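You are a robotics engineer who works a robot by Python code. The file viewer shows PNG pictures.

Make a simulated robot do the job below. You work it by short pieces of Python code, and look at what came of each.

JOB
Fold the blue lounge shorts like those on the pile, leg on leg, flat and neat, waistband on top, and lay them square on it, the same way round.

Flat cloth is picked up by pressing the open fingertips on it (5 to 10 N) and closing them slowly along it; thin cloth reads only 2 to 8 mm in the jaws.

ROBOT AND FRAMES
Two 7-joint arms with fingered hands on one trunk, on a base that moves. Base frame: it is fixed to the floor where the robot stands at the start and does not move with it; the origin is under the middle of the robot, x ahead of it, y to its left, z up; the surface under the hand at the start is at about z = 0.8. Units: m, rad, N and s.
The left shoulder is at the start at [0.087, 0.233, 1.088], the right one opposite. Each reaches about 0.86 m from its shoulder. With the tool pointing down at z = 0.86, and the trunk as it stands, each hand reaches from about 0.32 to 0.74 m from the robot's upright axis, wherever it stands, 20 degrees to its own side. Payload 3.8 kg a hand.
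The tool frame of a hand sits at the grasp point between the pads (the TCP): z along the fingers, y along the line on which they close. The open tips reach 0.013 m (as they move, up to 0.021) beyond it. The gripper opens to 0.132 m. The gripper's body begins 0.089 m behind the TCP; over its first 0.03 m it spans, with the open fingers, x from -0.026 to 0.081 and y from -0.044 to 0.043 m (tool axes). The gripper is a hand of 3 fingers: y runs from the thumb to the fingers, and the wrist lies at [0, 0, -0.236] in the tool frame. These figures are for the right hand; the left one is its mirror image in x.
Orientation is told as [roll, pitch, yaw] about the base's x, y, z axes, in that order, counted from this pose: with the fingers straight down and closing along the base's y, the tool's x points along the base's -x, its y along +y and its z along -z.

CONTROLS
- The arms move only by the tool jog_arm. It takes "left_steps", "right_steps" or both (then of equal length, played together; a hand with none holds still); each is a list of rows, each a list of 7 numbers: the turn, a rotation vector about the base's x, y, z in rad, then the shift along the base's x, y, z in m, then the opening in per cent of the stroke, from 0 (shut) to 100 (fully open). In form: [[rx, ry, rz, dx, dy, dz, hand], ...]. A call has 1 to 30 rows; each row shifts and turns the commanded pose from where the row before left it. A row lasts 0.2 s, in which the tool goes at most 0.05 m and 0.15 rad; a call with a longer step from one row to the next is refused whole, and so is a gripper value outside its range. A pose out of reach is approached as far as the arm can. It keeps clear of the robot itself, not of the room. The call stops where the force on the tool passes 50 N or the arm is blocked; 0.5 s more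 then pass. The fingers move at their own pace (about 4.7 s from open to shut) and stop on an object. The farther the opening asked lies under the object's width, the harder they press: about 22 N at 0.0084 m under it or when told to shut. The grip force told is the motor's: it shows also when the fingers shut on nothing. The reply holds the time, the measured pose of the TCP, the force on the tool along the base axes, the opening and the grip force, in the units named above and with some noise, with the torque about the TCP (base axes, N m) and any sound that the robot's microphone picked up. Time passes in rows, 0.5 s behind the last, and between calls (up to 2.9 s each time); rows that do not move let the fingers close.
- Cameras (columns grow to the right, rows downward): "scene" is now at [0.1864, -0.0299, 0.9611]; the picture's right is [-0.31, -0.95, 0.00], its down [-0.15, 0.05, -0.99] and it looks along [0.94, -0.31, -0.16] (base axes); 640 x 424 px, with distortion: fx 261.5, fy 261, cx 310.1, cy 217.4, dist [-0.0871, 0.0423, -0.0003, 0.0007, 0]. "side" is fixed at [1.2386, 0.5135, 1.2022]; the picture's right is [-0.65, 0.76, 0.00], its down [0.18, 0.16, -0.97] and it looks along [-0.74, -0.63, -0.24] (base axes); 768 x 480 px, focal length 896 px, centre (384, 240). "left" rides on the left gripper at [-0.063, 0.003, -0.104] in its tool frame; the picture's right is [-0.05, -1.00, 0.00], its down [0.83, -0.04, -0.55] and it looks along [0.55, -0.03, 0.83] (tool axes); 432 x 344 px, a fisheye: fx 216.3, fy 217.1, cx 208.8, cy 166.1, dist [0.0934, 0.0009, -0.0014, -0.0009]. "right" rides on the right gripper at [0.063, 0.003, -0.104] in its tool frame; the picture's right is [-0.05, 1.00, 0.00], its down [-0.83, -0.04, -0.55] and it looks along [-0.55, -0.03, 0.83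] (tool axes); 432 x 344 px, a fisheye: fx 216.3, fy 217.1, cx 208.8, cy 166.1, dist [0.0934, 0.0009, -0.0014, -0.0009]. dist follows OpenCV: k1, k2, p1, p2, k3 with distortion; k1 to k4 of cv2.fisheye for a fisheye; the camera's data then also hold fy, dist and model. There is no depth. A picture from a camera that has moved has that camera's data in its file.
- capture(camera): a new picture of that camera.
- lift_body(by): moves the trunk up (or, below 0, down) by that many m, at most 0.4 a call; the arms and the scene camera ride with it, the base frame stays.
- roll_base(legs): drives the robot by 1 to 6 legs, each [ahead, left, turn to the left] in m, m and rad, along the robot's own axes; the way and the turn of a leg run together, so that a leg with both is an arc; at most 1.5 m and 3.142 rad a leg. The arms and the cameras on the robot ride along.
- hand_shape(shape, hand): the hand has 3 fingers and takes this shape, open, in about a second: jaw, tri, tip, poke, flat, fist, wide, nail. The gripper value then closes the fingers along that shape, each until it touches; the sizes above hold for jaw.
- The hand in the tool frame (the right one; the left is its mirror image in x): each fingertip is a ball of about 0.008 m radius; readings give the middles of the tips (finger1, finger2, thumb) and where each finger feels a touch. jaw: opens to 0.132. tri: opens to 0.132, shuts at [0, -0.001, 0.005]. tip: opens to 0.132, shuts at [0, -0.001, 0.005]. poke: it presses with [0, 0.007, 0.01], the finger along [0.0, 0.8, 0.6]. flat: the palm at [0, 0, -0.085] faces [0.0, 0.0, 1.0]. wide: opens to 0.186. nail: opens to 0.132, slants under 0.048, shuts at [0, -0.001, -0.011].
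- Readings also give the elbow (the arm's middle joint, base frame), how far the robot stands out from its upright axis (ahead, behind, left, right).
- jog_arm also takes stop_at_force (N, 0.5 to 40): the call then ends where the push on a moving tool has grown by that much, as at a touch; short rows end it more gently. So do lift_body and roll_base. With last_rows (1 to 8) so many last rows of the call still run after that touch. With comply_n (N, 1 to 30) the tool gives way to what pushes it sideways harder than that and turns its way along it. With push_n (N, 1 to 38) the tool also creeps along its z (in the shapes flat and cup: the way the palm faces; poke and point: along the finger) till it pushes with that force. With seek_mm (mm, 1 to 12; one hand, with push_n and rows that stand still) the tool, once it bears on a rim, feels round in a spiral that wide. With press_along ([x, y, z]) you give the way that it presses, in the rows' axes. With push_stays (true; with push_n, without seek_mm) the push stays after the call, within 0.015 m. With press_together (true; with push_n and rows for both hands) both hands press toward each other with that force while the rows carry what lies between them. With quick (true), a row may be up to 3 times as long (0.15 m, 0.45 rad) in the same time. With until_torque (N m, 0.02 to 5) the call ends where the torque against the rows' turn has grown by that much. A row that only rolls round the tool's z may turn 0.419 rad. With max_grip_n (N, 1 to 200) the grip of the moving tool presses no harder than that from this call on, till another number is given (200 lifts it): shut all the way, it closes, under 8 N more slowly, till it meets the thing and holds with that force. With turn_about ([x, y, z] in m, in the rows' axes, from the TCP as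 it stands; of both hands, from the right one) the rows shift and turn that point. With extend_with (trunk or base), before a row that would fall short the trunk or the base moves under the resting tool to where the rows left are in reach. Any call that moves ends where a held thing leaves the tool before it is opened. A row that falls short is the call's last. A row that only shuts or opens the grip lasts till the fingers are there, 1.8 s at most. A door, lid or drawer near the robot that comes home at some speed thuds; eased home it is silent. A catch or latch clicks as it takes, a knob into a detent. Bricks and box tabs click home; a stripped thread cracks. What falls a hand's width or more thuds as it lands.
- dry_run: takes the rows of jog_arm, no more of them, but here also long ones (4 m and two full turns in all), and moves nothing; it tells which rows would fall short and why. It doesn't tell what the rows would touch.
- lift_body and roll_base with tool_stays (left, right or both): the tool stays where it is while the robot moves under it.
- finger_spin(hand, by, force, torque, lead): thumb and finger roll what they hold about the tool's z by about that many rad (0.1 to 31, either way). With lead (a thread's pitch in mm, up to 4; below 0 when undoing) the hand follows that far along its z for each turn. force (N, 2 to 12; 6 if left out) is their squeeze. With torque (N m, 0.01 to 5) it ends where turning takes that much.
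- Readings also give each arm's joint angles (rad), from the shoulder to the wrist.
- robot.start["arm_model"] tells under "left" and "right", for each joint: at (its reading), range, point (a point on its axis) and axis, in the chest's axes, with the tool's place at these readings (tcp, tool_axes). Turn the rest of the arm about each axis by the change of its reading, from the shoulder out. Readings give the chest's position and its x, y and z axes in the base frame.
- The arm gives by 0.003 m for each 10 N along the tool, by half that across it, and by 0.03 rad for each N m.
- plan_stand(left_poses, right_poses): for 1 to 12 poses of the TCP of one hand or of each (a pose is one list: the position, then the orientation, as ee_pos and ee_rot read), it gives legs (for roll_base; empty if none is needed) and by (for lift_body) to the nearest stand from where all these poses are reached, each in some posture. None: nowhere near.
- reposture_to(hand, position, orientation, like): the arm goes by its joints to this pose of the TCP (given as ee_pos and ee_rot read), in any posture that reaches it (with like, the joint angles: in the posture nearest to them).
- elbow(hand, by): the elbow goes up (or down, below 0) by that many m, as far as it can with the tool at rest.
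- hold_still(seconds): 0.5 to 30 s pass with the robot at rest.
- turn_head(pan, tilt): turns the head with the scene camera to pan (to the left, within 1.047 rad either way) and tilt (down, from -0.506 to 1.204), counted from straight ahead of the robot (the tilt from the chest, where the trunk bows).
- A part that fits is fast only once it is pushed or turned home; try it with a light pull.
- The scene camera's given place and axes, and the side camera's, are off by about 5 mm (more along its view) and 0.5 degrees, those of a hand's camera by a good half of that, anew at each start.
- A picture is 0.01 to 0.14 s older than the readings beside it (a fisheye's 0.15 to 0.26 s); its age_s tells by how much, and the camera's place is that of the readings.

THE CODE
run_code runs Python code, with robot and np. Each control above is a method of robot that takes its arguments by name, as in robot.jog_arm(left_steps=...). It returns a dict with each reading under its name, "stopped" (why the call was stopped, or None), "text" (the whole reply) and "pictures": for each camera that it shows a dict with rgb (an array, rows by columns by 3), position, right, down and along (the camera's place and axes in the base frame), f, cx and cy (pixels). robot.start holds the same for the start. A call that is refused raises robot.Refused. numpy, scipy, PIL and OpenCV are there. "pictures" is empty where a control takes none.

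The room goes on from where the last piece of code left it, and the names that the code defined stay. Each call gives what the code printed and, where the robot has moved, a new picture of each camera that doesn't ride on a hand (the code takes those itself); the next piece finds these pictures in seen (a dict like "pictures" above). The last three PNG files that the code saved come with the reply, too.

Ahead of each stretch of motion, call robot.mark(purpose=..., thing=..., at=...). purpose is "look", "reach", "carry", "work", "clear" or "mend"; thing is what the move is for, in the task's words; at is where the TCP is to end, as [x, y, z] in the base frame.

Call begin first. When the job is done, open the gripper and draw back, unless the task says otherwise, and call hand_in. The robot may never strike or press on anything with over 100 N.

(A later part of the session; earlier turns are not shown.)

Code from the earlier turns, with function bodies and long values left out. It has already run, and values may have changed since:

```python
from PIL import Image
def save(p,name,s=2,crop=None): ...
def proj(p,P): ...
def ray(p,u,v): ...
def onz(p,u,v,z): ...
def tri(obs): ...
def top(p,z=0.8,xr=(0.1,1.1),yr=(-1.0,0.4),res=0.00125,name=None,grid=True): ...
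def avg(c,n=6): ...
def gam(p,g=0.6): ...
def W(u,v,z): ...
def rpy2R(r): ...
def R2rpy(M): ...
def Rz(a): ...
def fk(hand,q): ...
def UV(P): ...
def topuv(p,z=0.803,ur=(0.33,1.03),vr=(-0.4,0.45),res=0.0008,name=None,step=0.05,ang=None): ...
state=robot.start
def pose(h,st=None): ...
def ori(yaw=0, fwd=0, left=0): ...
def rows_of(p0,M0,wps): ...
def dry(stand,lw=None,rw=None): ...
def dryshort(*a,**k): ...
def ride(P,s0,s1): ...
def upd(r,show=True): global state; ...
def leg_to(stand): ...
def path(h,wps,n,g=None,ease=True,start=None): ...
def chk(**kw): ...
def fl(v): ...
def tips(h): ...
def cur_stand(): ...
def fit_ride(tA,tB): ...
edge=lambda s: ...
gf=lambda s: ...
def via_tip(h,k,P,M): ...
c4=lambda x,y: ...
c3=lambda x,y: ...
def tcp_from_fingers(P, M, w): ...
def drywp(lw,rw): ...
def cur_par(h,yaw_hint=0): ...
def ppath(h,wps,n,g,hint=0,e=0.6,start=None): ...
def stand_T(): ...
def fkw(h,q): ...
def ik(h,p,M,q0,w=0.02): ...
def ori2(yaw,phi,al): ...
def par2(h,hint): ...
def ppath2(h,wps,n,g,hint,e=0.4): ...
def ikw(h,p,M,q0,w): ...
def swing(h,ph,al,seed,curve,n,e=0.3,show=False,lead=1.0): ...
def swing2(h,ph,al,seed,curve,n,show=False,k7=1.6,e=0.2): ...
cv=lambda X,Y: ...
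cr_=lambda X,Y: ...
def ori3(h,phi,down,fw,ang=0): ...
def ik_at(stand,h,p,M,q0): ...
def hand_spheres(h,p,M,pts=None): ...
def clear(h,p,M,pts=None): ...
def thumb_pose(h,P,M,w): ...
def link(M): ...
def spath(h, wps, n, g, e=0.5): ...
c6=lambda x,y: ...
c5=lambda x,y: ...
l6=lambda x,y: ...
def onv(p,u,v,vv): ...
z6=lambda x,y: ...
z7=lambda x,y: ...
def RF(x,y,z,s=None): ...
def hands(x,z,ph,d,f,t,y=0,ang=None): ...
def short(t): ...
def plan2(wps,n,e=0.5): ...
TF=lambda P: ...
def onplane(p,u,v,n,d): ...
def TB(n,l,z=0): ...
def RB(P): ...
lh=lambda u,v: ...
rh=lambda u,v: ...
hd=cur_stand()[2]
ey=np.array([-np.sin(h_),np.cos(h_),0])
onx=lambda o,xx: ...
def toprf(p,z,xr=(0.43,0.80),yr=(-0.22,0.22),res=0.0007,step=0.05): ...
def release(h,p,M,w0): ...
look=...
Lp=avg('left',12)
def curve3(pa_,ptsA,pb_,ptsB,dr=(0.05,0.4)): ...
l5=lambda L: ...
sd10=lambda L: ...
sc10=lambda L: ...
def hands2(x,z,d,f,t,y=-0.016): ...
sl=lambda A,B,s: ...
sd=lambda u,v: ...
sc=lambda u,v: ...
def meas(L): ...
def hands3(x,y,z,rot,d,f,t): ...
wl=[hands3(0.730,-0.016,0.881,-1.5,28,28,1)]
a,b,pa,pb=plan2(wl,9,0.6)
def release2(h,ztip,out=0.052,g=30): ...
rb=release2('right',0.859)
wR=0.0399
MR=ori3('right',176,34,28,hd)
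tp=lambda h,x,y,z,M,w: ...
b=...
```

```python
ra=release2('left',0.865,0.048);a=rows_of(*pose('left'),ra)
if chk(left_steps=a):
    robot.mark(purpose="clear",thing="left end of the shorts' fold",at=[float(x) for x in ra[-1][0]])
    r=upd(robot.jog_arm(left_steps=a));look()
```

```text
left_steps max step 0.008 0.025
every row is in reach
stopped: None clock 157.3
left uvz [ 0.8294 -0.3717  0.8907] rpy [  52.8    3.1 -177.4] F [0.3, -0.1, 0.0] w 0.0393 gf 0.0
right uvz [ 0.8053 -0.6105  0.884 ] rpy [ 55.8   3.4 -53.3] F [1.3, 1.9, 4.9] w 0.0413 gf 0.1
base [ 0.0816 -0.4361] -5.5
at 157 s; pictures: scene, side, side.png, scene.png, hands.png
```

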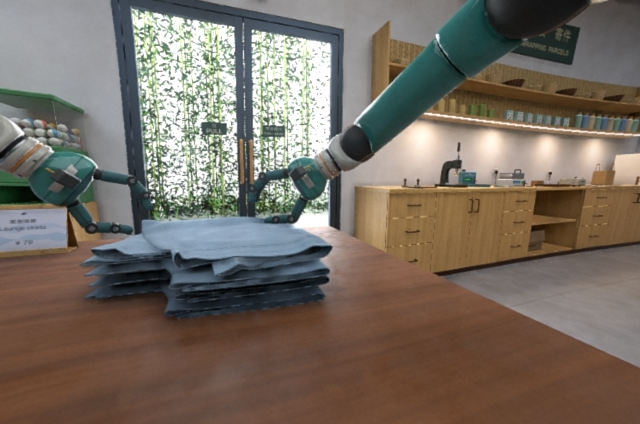

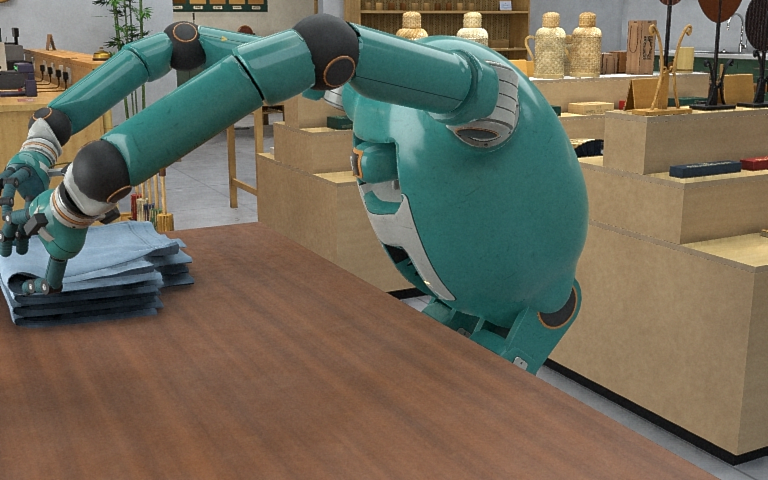

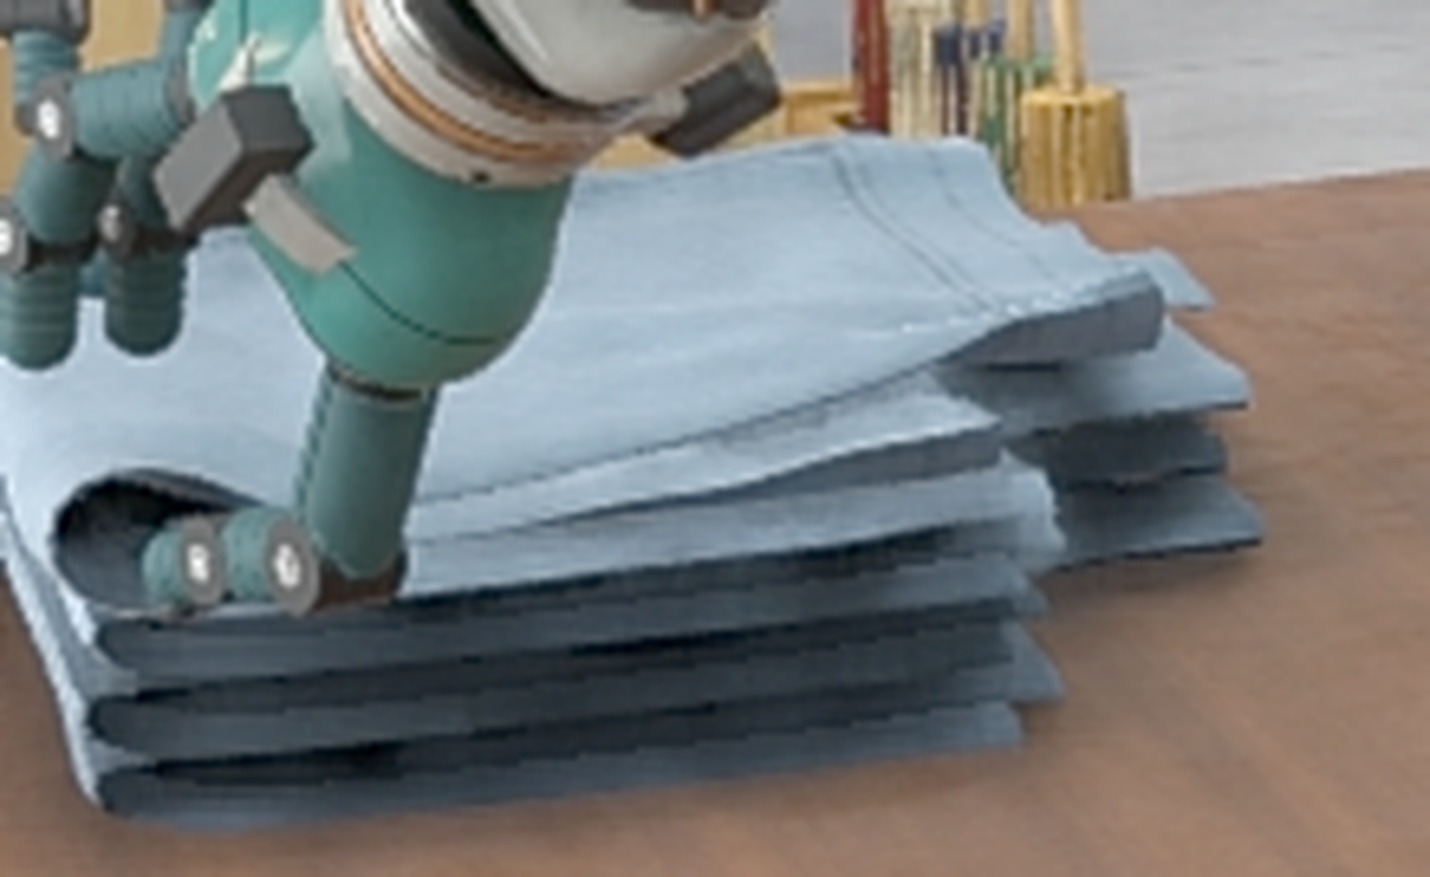

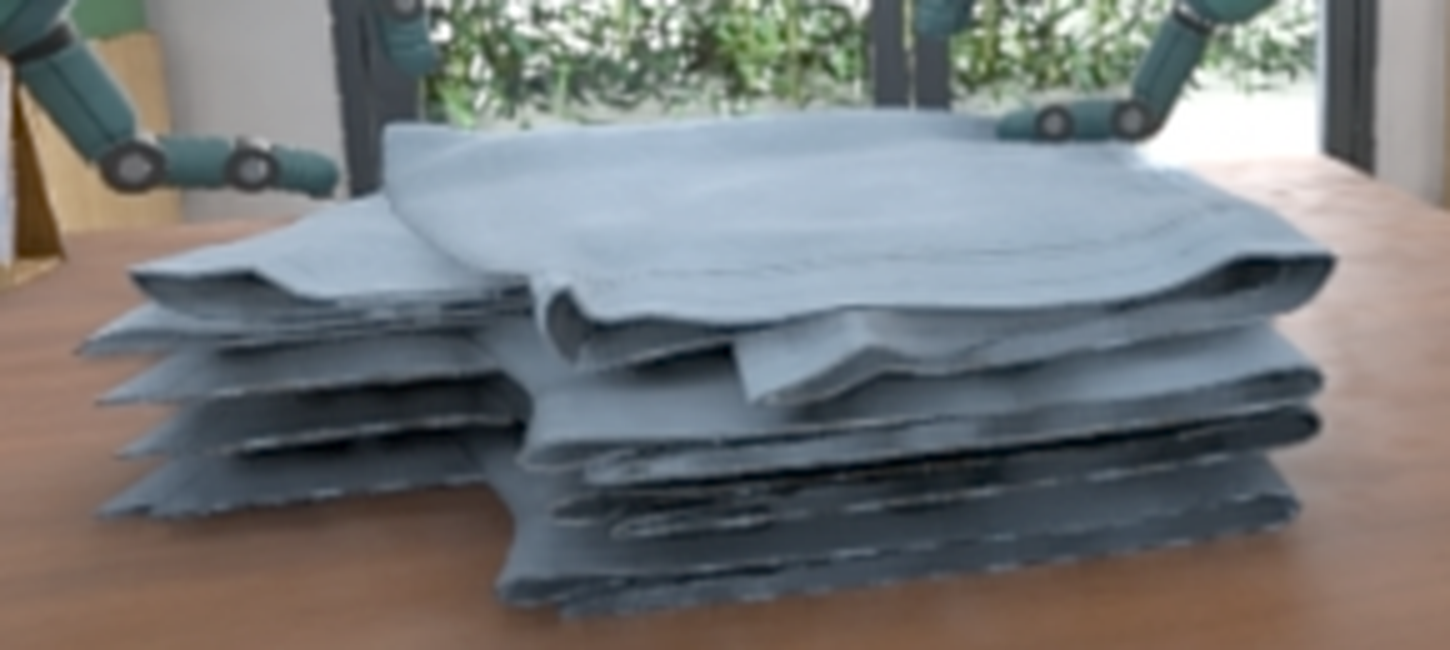

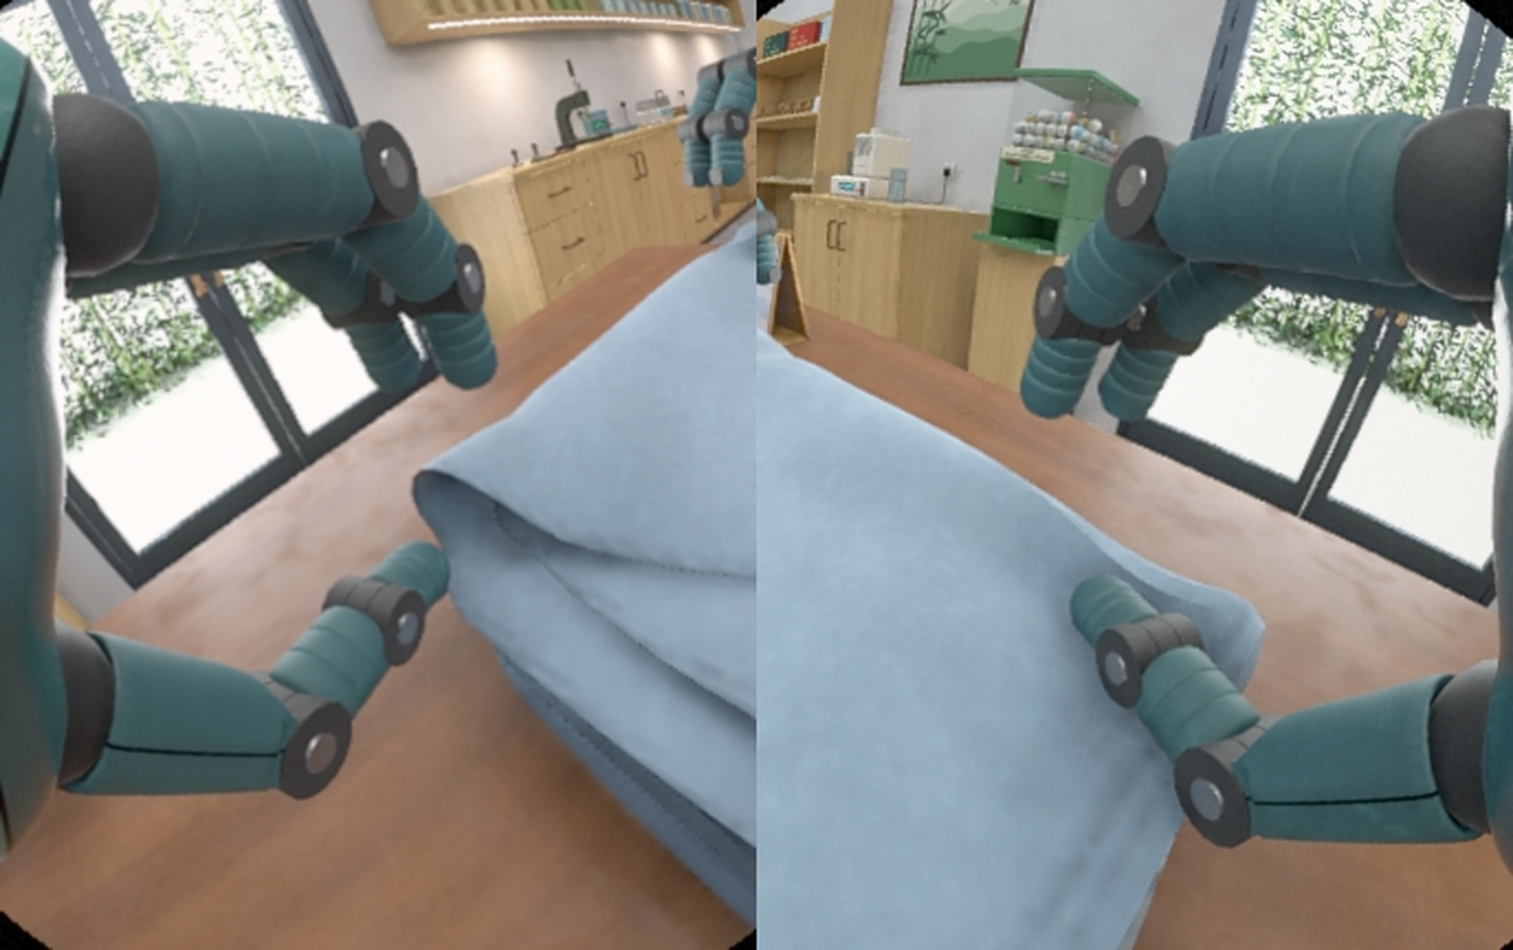

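```python
wL=0.0393;ML=ori3('left',184,35,28,hd)
a,pa=spath('left',[(*tp('left',0.731,0.143,0.893,ML,wL),0.35),(*tp('left',0.733,0.108,0.902,ML,wL),0.72),(*tp('left',0.734,0.086,0.886,ML,wL),1)],7,30,0.4)
robot.mark(purpose="work",thing="left end of the shorts' fold, pressed flat",at=[float(x) for x in tp('left',0.734,0.086,0.864,ML,wL)[0]])
if chk(left_steps=a):
    r=upd(robot.jog_arm(left_steps=a),False)
    r=upd(robot.jog_arm(left_steps=[[0,0,0,0,0,-0.005,30]]*3+[[0,0,0,0,0,-0.0025,30]]*6,stop_at_force=3))
    print(RB(tips('left')[2]),state['left_joint angles']);look()
```

```text
left_steps max step 0.018 0.017
every row is in reach
stopped: stopped in row 8 (left hand): the force on the tool changed by as much as was asked; the commanded pose now lies on the row's line, as far along as the tool got clock 161.3
left uvz [ 0.8244 -0.4341  0.8915] rpy [  54.7    3.3 -177.3] F [0.2, -0.4, 3.2] w 0.0399 gf 0.1
right uvz [ 0.8056 -0.6106  0.885 ] rpy [ 55.7   3.4 -53.3] F [0.5, 2.0, 4.3] w 0.0403 gf 0.0
base [ 0.0817 -0.4362] -5.5
[0.7339 0.0858 0.8668] [2.272, 0.794, -2.382, 1.061, -2.581, -0.627, -1.763]
at 161 s; pictures: scene, side, side.png, scene.png, hands.png
```

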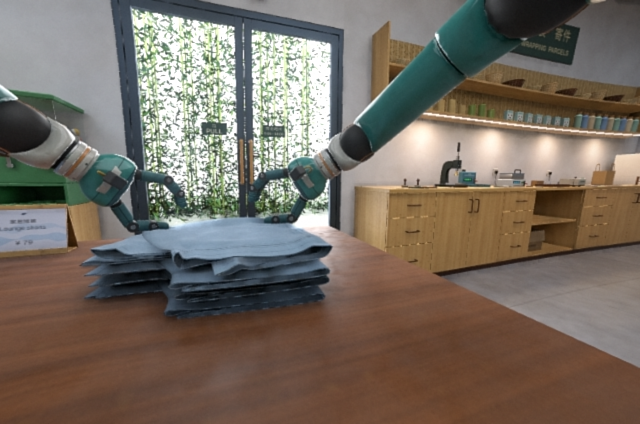

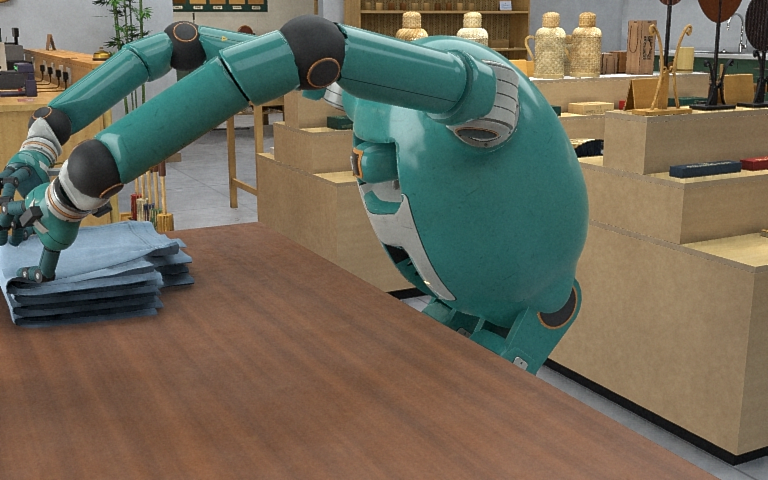

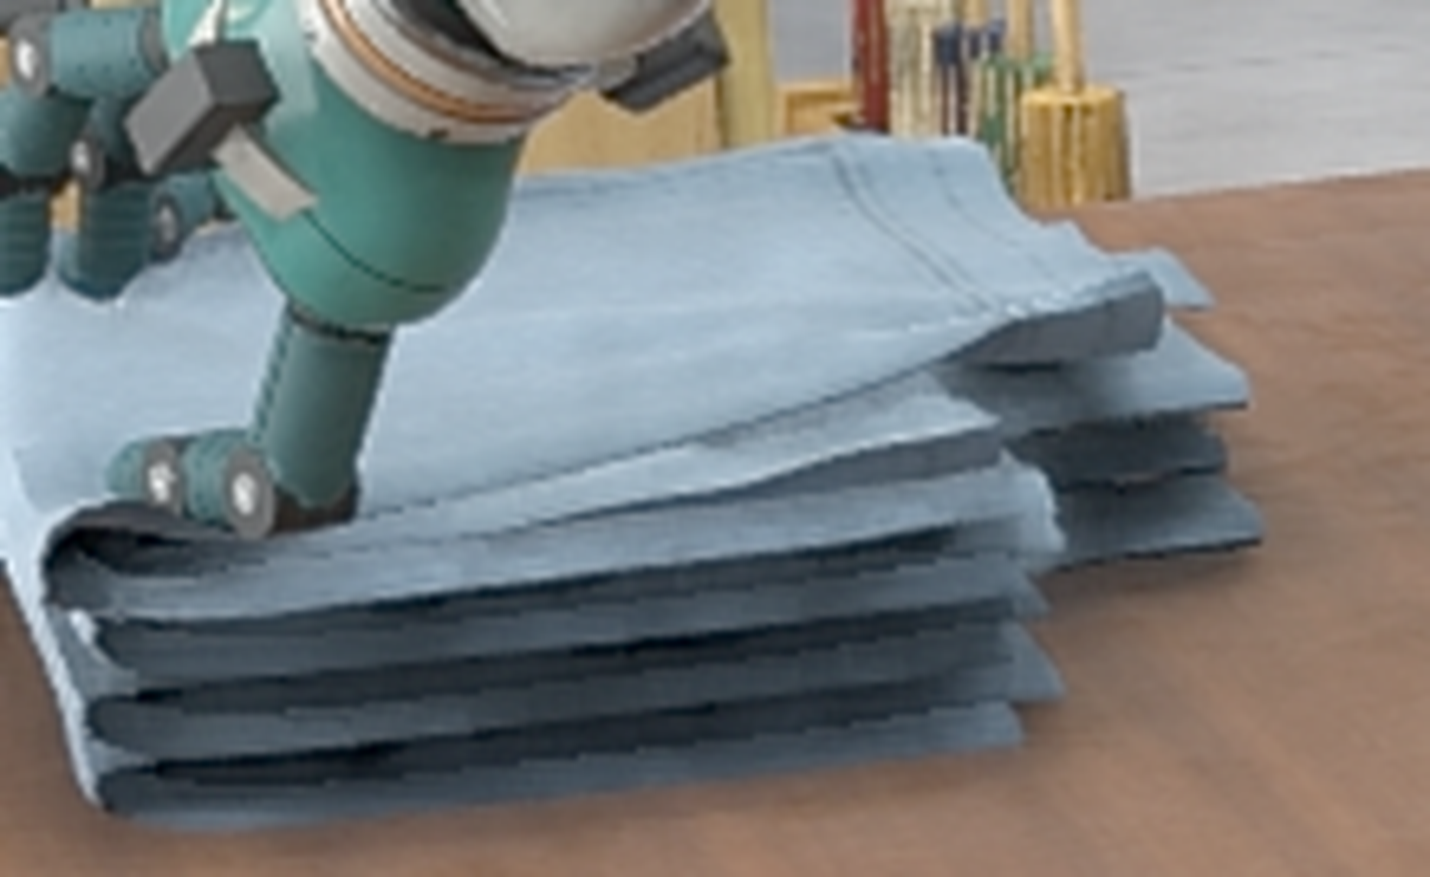

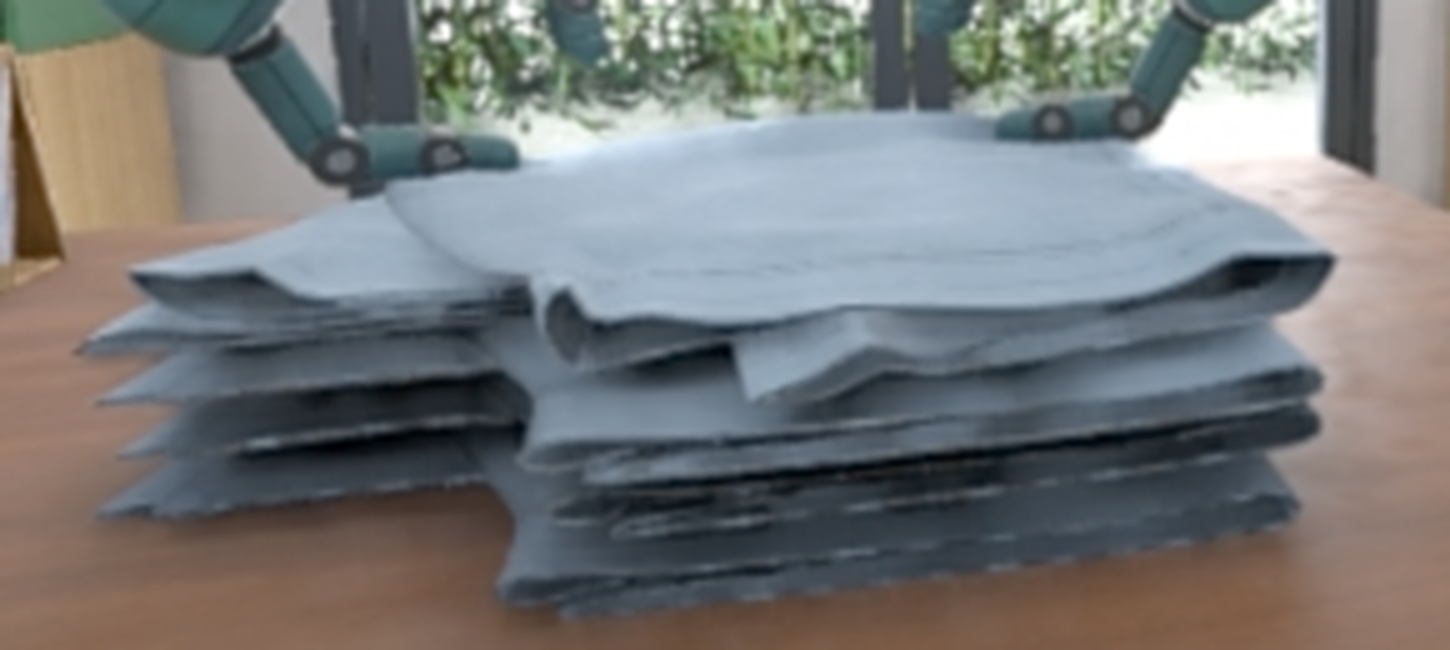

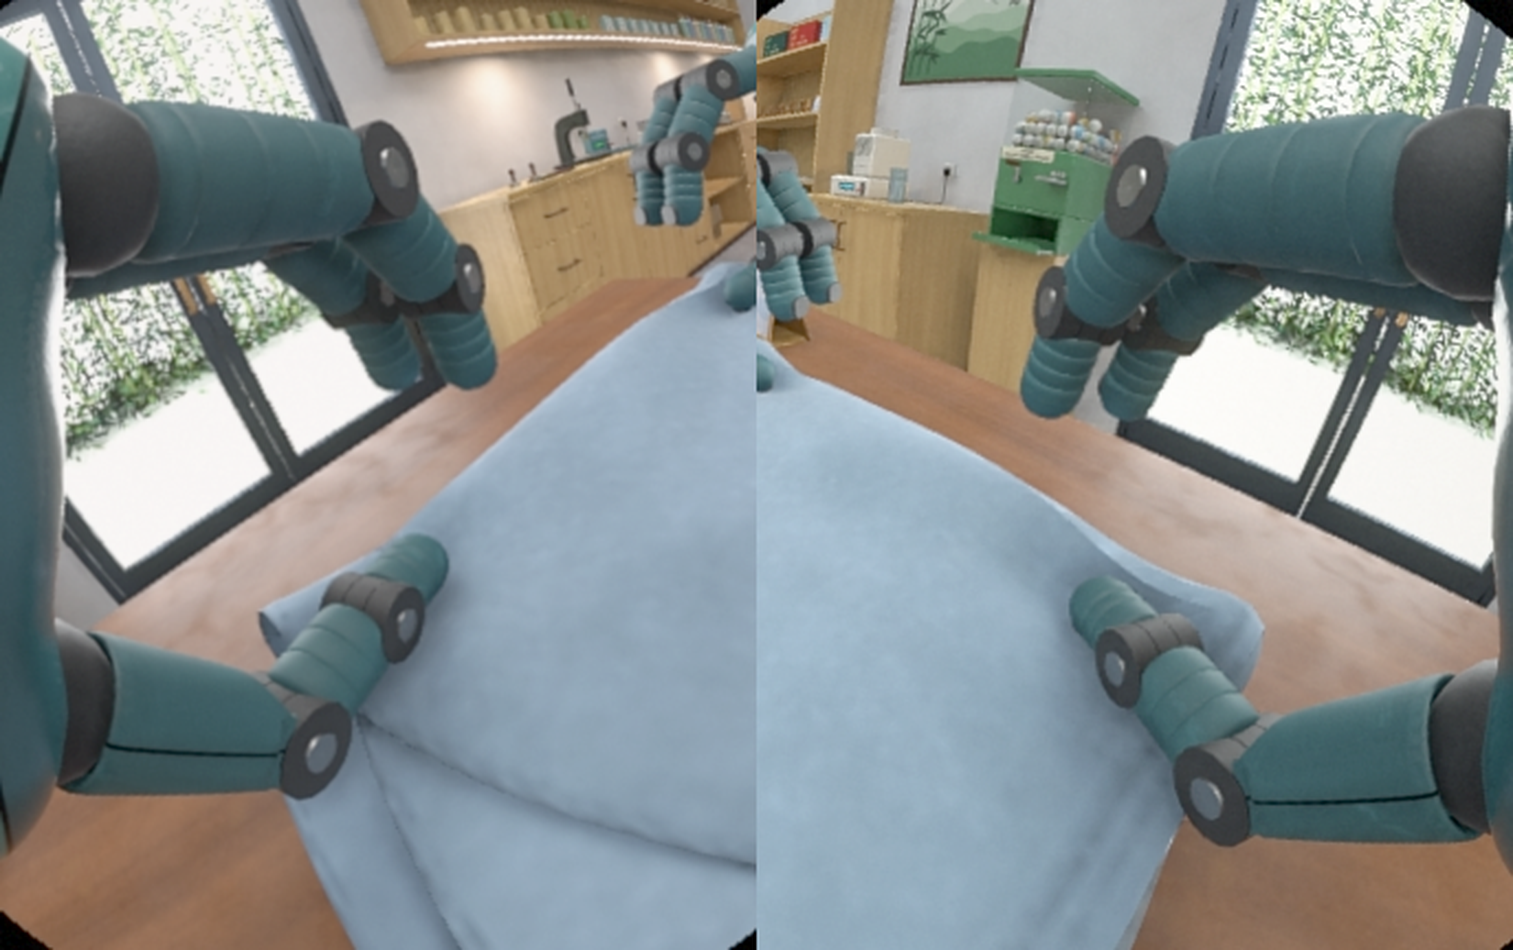

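```python
def fpose(x,y,z,M,w=0.0395): return RF(x,y,z)-M@np.array([0.012,w/2+0.008,0.005]),M
def parts(P,M,w=0.0395): return [RB(P+M@np.array(o)) for o in ([0.012,w/2+.008,.005],[-0.012,w/2+.008,.005],[0,-w/2-.009,.004],[-0.063,0.003,-0.104],[0,0,-0.236])]
for ph,d,f in [(184,62,30),(176,62,30),(176,62,45),(176,70,35)]:
    M=ori3('left',ph,d,f,hd);print(ph,d,f,parts(*fpose(0.497,-0.024,0.858,M)))
    Mm=ori3('left',182,0.5*(35+d),0.5*(28+f),hd)
    a,pa=spath('left',[(*tp('left',0.725,0.086,0.895,ML,wL),0.15),(*tp('left',0.60,0.06,0.915,Mm,wL),0.55),(*fpose(0.497,-0.024,0.895,M),1)],14,30,0.5)
    ex_=[(*fpose(0.497,-0.024,0.856,M),30),(*fpose(0.499,0.012,0.856,M),30)]
    print(short(robot.dry_run(left_steps=list(a)+list(rows_of(*pa[-1][:2],ex_)))['text']))
    q=np.array(state['left_joint angles'])
    for p_,M_,_ in list(pa)+ex_:
        q=ikw('left',p_,M_,q,0.01)
    print(q.round(2))
```

```text
184 62 30 [array([ 0.497, -0.024,  0.858]), array([ 0.4755, -0.0347,  0.8572]), array([0.4646, 0.0161, 0.832 ]), array([0.3949, 0.0067, 0.9402]), array([0.4191, 0.0908, 1.0574])]
left hand would fall short: row 9, 10, 12 (row 9: joint 3, 5 at its end (1 is at the shoulder); short by 0.027 m and 0.052 rad; another posture of the arm reaches the last pose; with extend_with the r
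[ 2.41  1.04 -2.05  2.13 -1.71  0.55 -2.61]
176 62 30 [array([ 0.497, -0.024,  0.858]), array([ 0.477 , -0.0373,  0.8588]), array([0.4585, 0.0109, 0.8328]), array([ 0.3965, -0.0031,  0.9451]), array([0.4165, 0.0876, 1.0582])]
left hand would fall short: row 9, 10, 12 (row 9: joint 3, 5 at its end (1 is at the shoulder); short by 0.028 m and 0.052 rad; another posture of the arm reaches the last pose; with extend_with the r
[ 2.44  1.02 -2.09  2.14 -1.71  0.52 -2.44]
176 62 45 [array([ 0.497, -0.024,  0.858]), array([ 0.4811, -0.042 ,  0.8588]), array([ 0.4507, -0.0003,  0.8328]), array([ 0.3945, -0.0298,  0.9451]), array([0.3904, 0.0629, 1.0582])]
left hand would fall short: row 8, 9, 10, 12 (row 8: joint 3, 5 at its end (1 is at the shoulder); short by 0.01 m and 0.035 rad; another posture of the arm reaches the last pose; with extend_with the
[ 2.49  0.94 -2.09  2.19 -1.96  0.62 -1.88]
176 70 35 [array([ 0.497, -0.024,  0.858]), array([ 0.4783, -0.039 ,  0.8586]), array([0.4538, 0.0099, 0.8399]), array([ 0.4024, -0.0224,  0.9538]), array([0.4239, 0.0562, 1.0753])]
left hand would fall short: row 7, 8, 9, 10, 11, 12, 14 (row 7: joint 3, 5 at its end (1 is at the shoulder); short by 0.004 m and 0.017 rad; another posture of the arm reaches the last pose; with ext
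[ 2.48  0.94 -2.05  2.07 -1.52  0.67 -2.46]
at 161 s; pictures: scene, side
```

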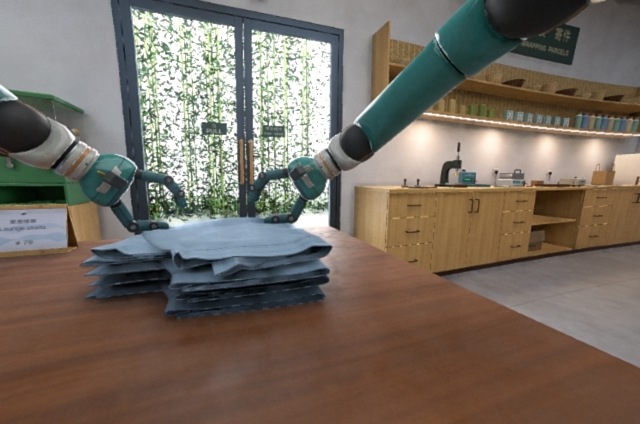

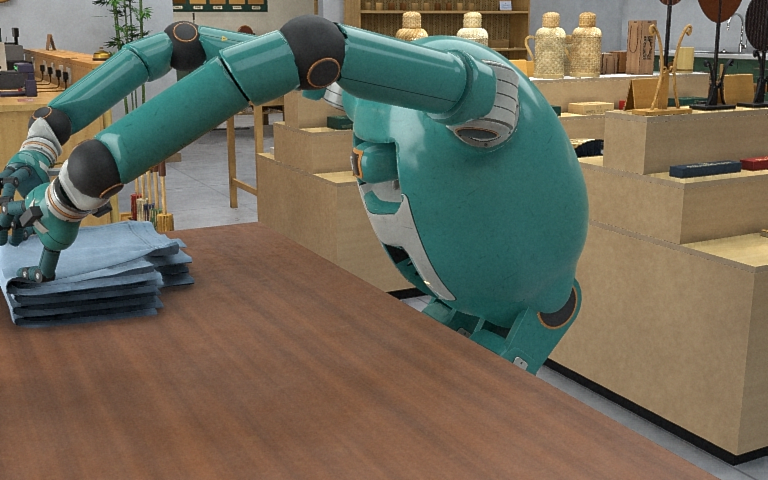

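```python
res={}
for (ph,d,f) in [(180,58,35),(180,58,48)]:
  for (dm,fm,xm,zm) in [(35,28,0.60,0.915),(30,35,0.60,0.915),(36,40,0.60,0.915),(30,28,0.56,0.91),(42,48,0.60,0.915),(36,34,0.56,0.90)]:
    M=ori3('left',ph,d,f,hd);Mm=ori3('left',182,dm,fm,hd)
    a,pa=spath('left',[(*tp('left',0.725,0.086,0.895,ML,wL),0.15),(*tp('left',xm,0.06,zm,Mm,wL),0.55),(*fpose(0.497,-0.024,0.895,M),1)],14,30,0.5)
    ex_=[(*fpose(0.497,-0.024,0.856,M),30),(*fpose(0.499,0.012,0.856,M),30)]
    t=short(robot.dry_run(left_steps=list(a)+list(rows_of(*pa[-1][:2],ex_)))['text'])
    q=np.array(state['left_joint angles']);Q=[]
    for p_,M_,_ in list(pa)+ex_:
        q=ikw('left',p_,M_,q,0.01);Q.append(q)
    Q=np.array(Q);print((ph,d,f),(dm,fm,xm,zm),t[:110],'| j5',Q[::2,4].round(1),'j6',Q[::2,5].round(1))
```

```text
(180, 58, 35) (35, 28, 0.6, 0.915) every row is in reach | j5 [-2.6 -2.6 -2.6 -2.6 -2.5 -2.4 -2.2 -2.3] j6 [-0.6 -0.6 -0.5 -0.3 -0.1  0.1  0.1  0.3]
(180, 58, 35) (30, 35, 0.6, 0.915) every row is in reach | j5 [-2.6 -2.6 -2.6 -2.5 -2.5 -2.4 -2.1 -2.1] j6 [-0.6 -0.6 -0.4 -0.   0.2  0.3  0.3  0.4]
(180, 58, 35) (36, 40, 0.6, 0.915) every row is in reach | j5 [-2.6 -2.6 -2.6 -2.5 -2.5 -2.4 -2.2 -2.3] j6 [-0.6 -0.6 -0.3  0.   0.2  0.2  0.2  0.3]
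(180, 58, 35) (30, 28, 0.56, 0.91) every row is in reach | j5 [-2.6 -2.6 -2.6 -2.6 -2.5 -2.4 -2.1 -2.1] j6 [-0.6 -0.6 -0.4 -0.1  0.1  0.3  0.3  0.4]
(180, 58, 35) (42, 48, 0.6, 0.915) every row is in reach | j5 [-2.6 -2.6 -2.5 -2.4 -2.4 -2.3 -2.2 -2.3] j6 [-0.6 -0.6 -0.3  0.1  0.2  0.2  0.2  0.3]
(180, 58, 35) (36, 34, 0.56, 0.9) every row is in reach | j5 [-2.6 -2.6 -2.6 -2.6 -2.5 -2.4 -2.2 -2.2] j6 [-0.6 -0.6 -0.4  0.   0.2  0.3  0.2  0.3]
(180, 58, 48) (35, 28, 0.6, 0.915) every row is in reach | j5 [-2.6 -2.6 -2.6 -2.6 -2.5 -2.4 -2.2 -2.3] j6 [-0.6 -0.6 -0.5 -0.3 -0.   0.2  0.4  0.5]
(180, 58, 48) (30, 35, 0.6, 0.915) every row is in reach | j5 [-2.6 -2.6 -2.6 -2.5 -2.6 -2.4 -2.1 -2.2] j6 [-0.6 -0.6 -0.4 -0.1  0.3  0.5  0.6  0.7]
(180, 58, 48) (36, 40, 0.6, 0.915) every row is in reach | j5 [-2.6 -2.6 -2.6 -1.5 -1.2 -2.2 -2.  -2.1] j6 [-0.6 -0.6 -0.4 -0.1 -0.   0.6  0.7  0.8]
(180, 58, 48) (30, 28, 0.56, 0.91) every row is in reach | j5 [-2.6 -2.6 -2.6 -2.6 -2.5 -2.4 -2.1 -2.2] j6 [-0.6 -0.6 -0.4 -0.1  0.1  0.4  0.6  0.7]
(180, 58, 48) (42, 48, 0.6, 0.915) every row is in reach | j5 [-2.6 -2.6 -2.5 -2.4 -2.4 -2.3 -2.2 -2.3] j6 [-0.6 -0.6 -0.3  0.1  0.2  0.3  0.3  0.5]
(180, 58, 48) (36, 34, 0.56, 0.9) every row is in reach | j5 [-2.6 -2.6 -2.6 -2.6 -2.5 -2.4 -2.1 -2.2] j6 [-0.6 -0.6 -0.4 -0.   0.3  0.5  0.5  0.6]
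at 161 s; pictures: scene, side
```

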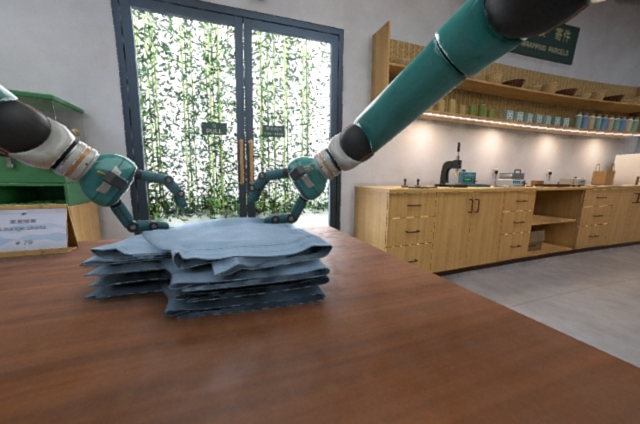

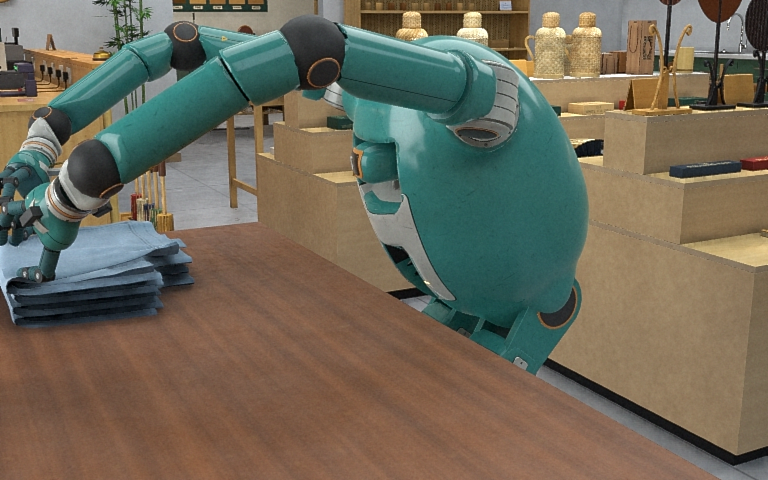

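```python
MF=ori3('left',180,58,42,hd);Mm=ori3('left',182,38,40,hd)
a,pa=spath('left',[(*tp('left',0.728,0.086,0.897,ML,wL),0.15),(*tp('left',0.60,0.062,0.925,Mm,wL),0.52),(*fpose(0.492,-0.02,0.918,ori3('left',180,54,42,hd)),0.87),(*fpose(0.496,-0.024,0.888,MF),1)],16,30,0.4)
print(np.array([parts(p_,M_)[2] for p_,M_,_ in pa]))
if chk(left_steps=a):
    robot.mark(purpose="mend",thing="inner waistband corner of the shorts",at=[float(x) for x in fpose(0.497,-0.024,0.858,MF)[0]])
    r=upd(robot.jog_arm(left_steps=a));print([RB(t) for t in tips('left')],state['left_joint angles']);look()
```

```text
[[0.734  0.0858 0.8761]
 [0.7317 0.0859 0.8874]
 [0.728  0.0861 0.8968]
 [0.7183 0.0856 0.9041]
 [0.6983 0.0836 0.9112]
 [0.6704 0.0798 0.9175]
 [0.6385 0.0736 0.9223]
 [0.6074 0.0648 0.9247]
 [0.5762 0.0528 0.9235]
 [0.5365 0.0375 0.9176]
 [0.4976 0.0227 0.9087]
 [0.4679 0.0117 0.8985]
 [0.4532 0.0066 0.8886]
 [0.4521 0.0062 0.879 ]
 [0.453  0.005  0.8685]
 [0.4547 0.004  0.8589]]
left_steps max step 0.042 0.07
every row is in reach
stopped: None clock 165.0
left uvz [ 0.5477 -0.4932  0.8766] rpy [  32.6    0.1 -160.9] F [0.3, -0.2, 0.2] w 0.0403 gf 0.0
right uvz [ 0.8053 -0.6108  0.8848] rpy [ 55.7   3.4 -53.3] F [1.0, 1.1, 3.8] w 0.0396 gf 0.1
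base [ 0.0816 -0.4361] -5.5
[array([ 0.4774, -0.0392,  0.8872]), array([ 0.495 , -0.0231,  0.8874]), array([0.4541, 0.0042, 0.8571])] [2.578, 0.892, -2.114, 2.199, -2.021, 0.553, -1.862]
at 165 s; pictures: scene, side, side.png, scene.png, hands.png
```

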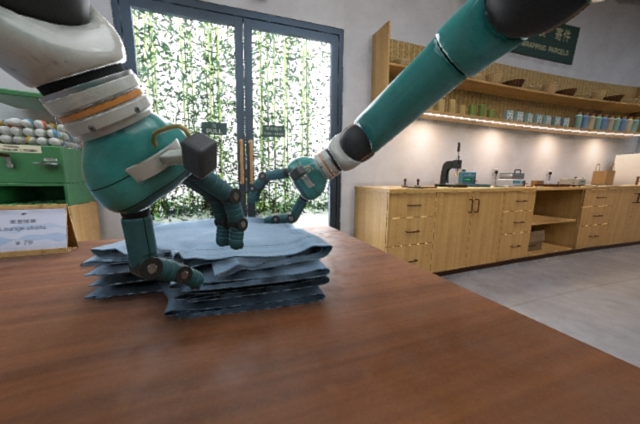

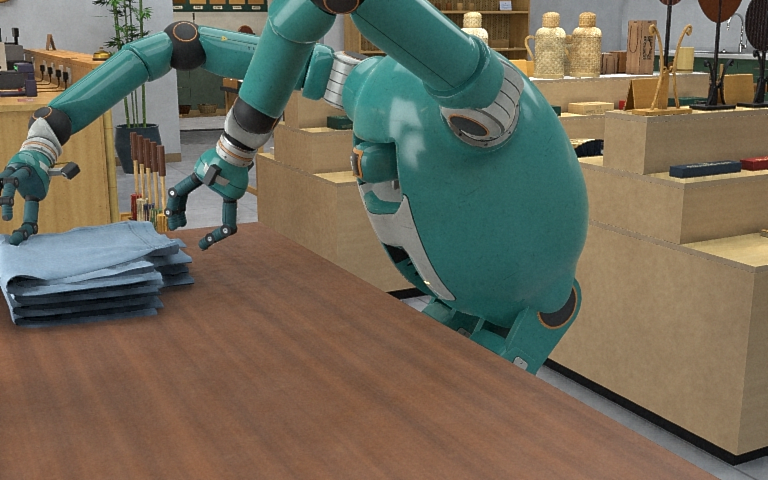

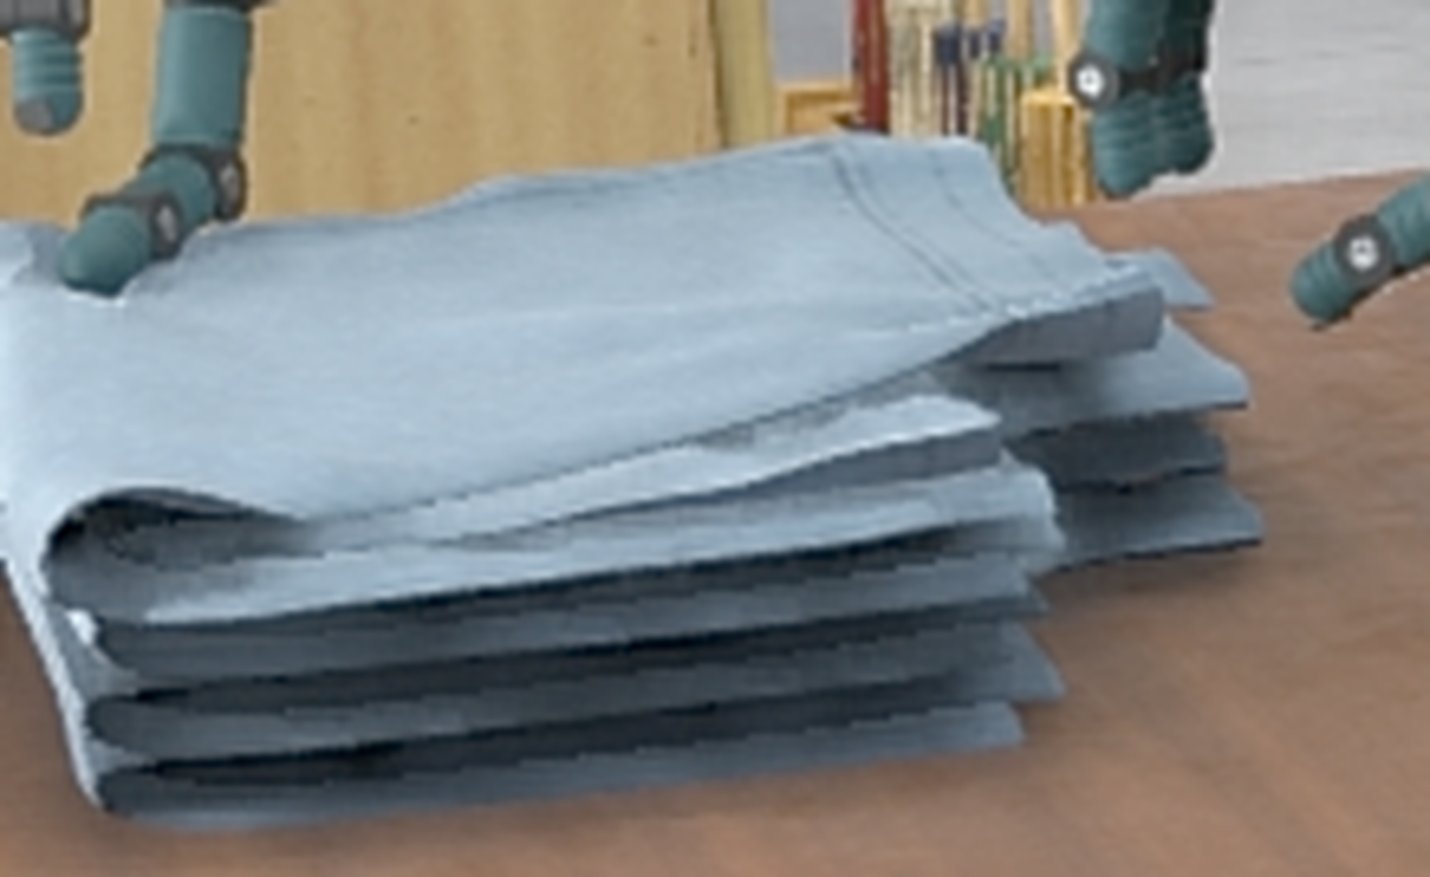

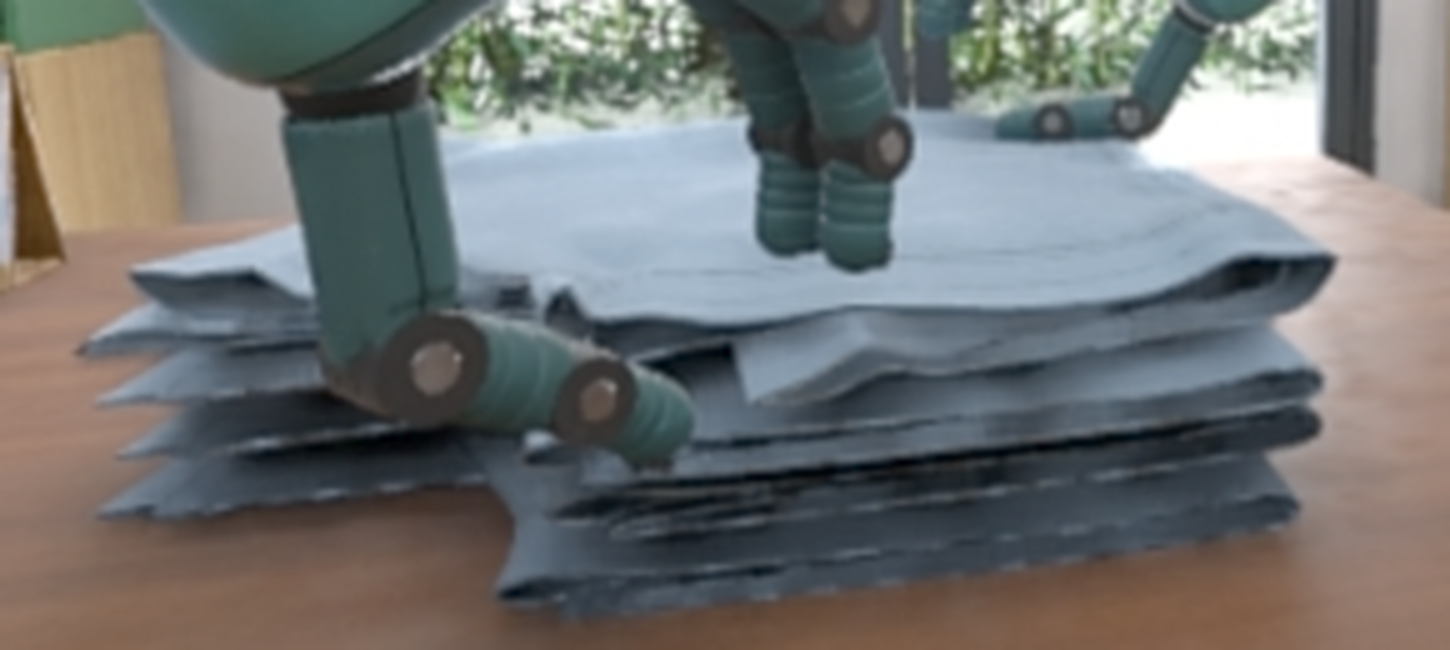

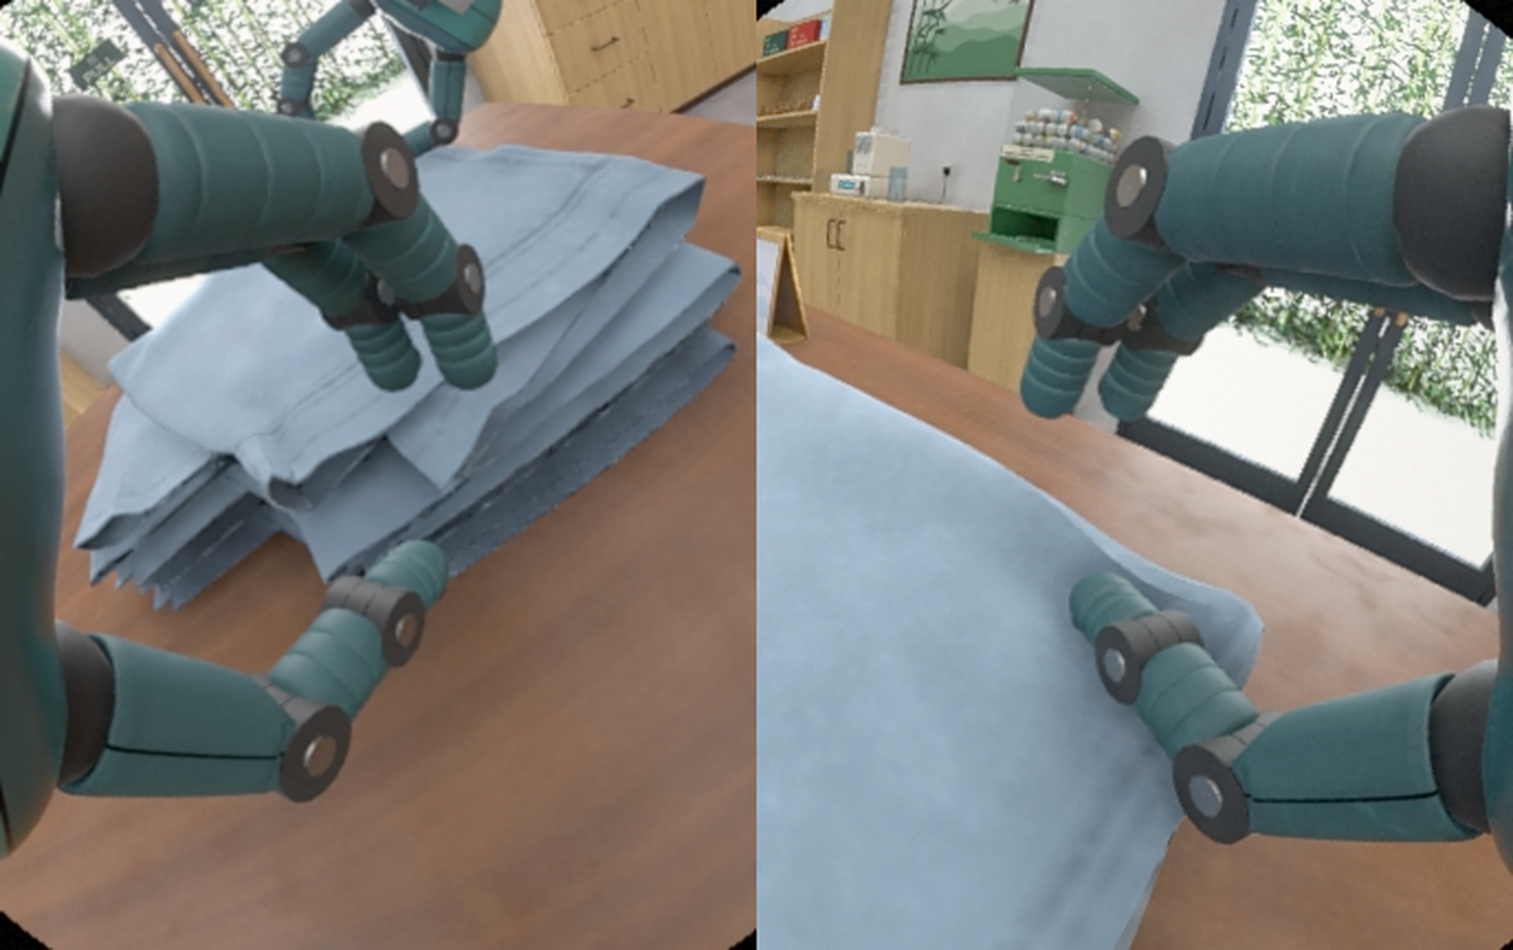

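```python
meas([('far tip',[sd(1125,165),sc(788,222)]),('thumb',[sd(1320,292),sc(660,420)]),('inner corner',[sd(1213,303),sc(750,400)]),('inner corner lh',[lh(440,488),sc(750,400)]),('inner corner lh side',[lh(440,488),sd(1213,303)]),('outer tip',[lh(305,507),sc(578,365)]),('pile wL',[lh(325,580),sd(1250,400)])])
for z in (0.849,0.856):
    print(z,[RB(onz(*lh(*q),z)) for q in [(440,488),(388,435),(410,412),(470,455),(497,405)]])
im=toprf(gam(Lp,.7),0.851,(0.44,0.60),(-0.19,0.09),0.00022,0.02);save(im,'top.png',1)
a_=Image.fromarray(np.rot90(gam(Lp,.7)['rgb'],-1)).crop((80,130,260,290)).resize((1260,1120),Image.LANCZOS);a_.save('l.png')
```

```text
far tip [ 0.5022 -0.0217  0.8847] [(np.float64(-0.7), np.float64(-1.7)), (np.float64(-0.5), np.float64(2.4))]
thumb [0.4626 0.0056 0.8539] [(np.float64(-0.9), np.float64(-1.5)), (np.float64(-0.8), np.float64(2.7))]
inner corner [ 0.4847 -0.0115  0.8489] [(np.float64(-0.6), np.float64(-1.1)), (np.float64(-0.5), np.float64(1.7))]
inner corner lh [ 0.4725 -0.0134  0.8555] [(np.float64(0.5), np.float64(0.6)), (np.float64(0.5), np.float64(-0.1))]
inner corner lh side [ 0.4821 -0.0142  0.8454] [(np.float64(-1.9), np.float64(0.6)), (np.float64(0.7), np.float64(0.5))]
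outer tip [0.4958 0.0254 0.8591] [(np.float64(-0.1), np.float64(-0.2)), (np.float64(-0.1), np.float64(0.0))]
pile wL [0.487  0.0383 0.8341] [(np.float64(-1.6), np.float64(0.4)), (np.float64(0.7), np.float64(0.4))]
0.849 [array([ 0.4776, -0.0138,  0.849 ]), array([ 0.5107, -0.0099,  0.849 ]), array([ 0.5137, -0.0211,  0.849 ]), array([ 0.4812, -0.0275,  0.849 ]), array([ 0.4915, -0.0452,  0.849 ])]
0.856 [array([ 0.4722, -0.0139,  0.856 ]), array([ 0.5033, -0.0102,  0.856 ]), array([ 0.5061, -0.0208,  0.856 ]), array([ 0.4756, -0.0268,  0.856 ]), array([ 0.4853, -0.0434,  0.856 ])]
at 165 s; pictures: top.png, l.png
```

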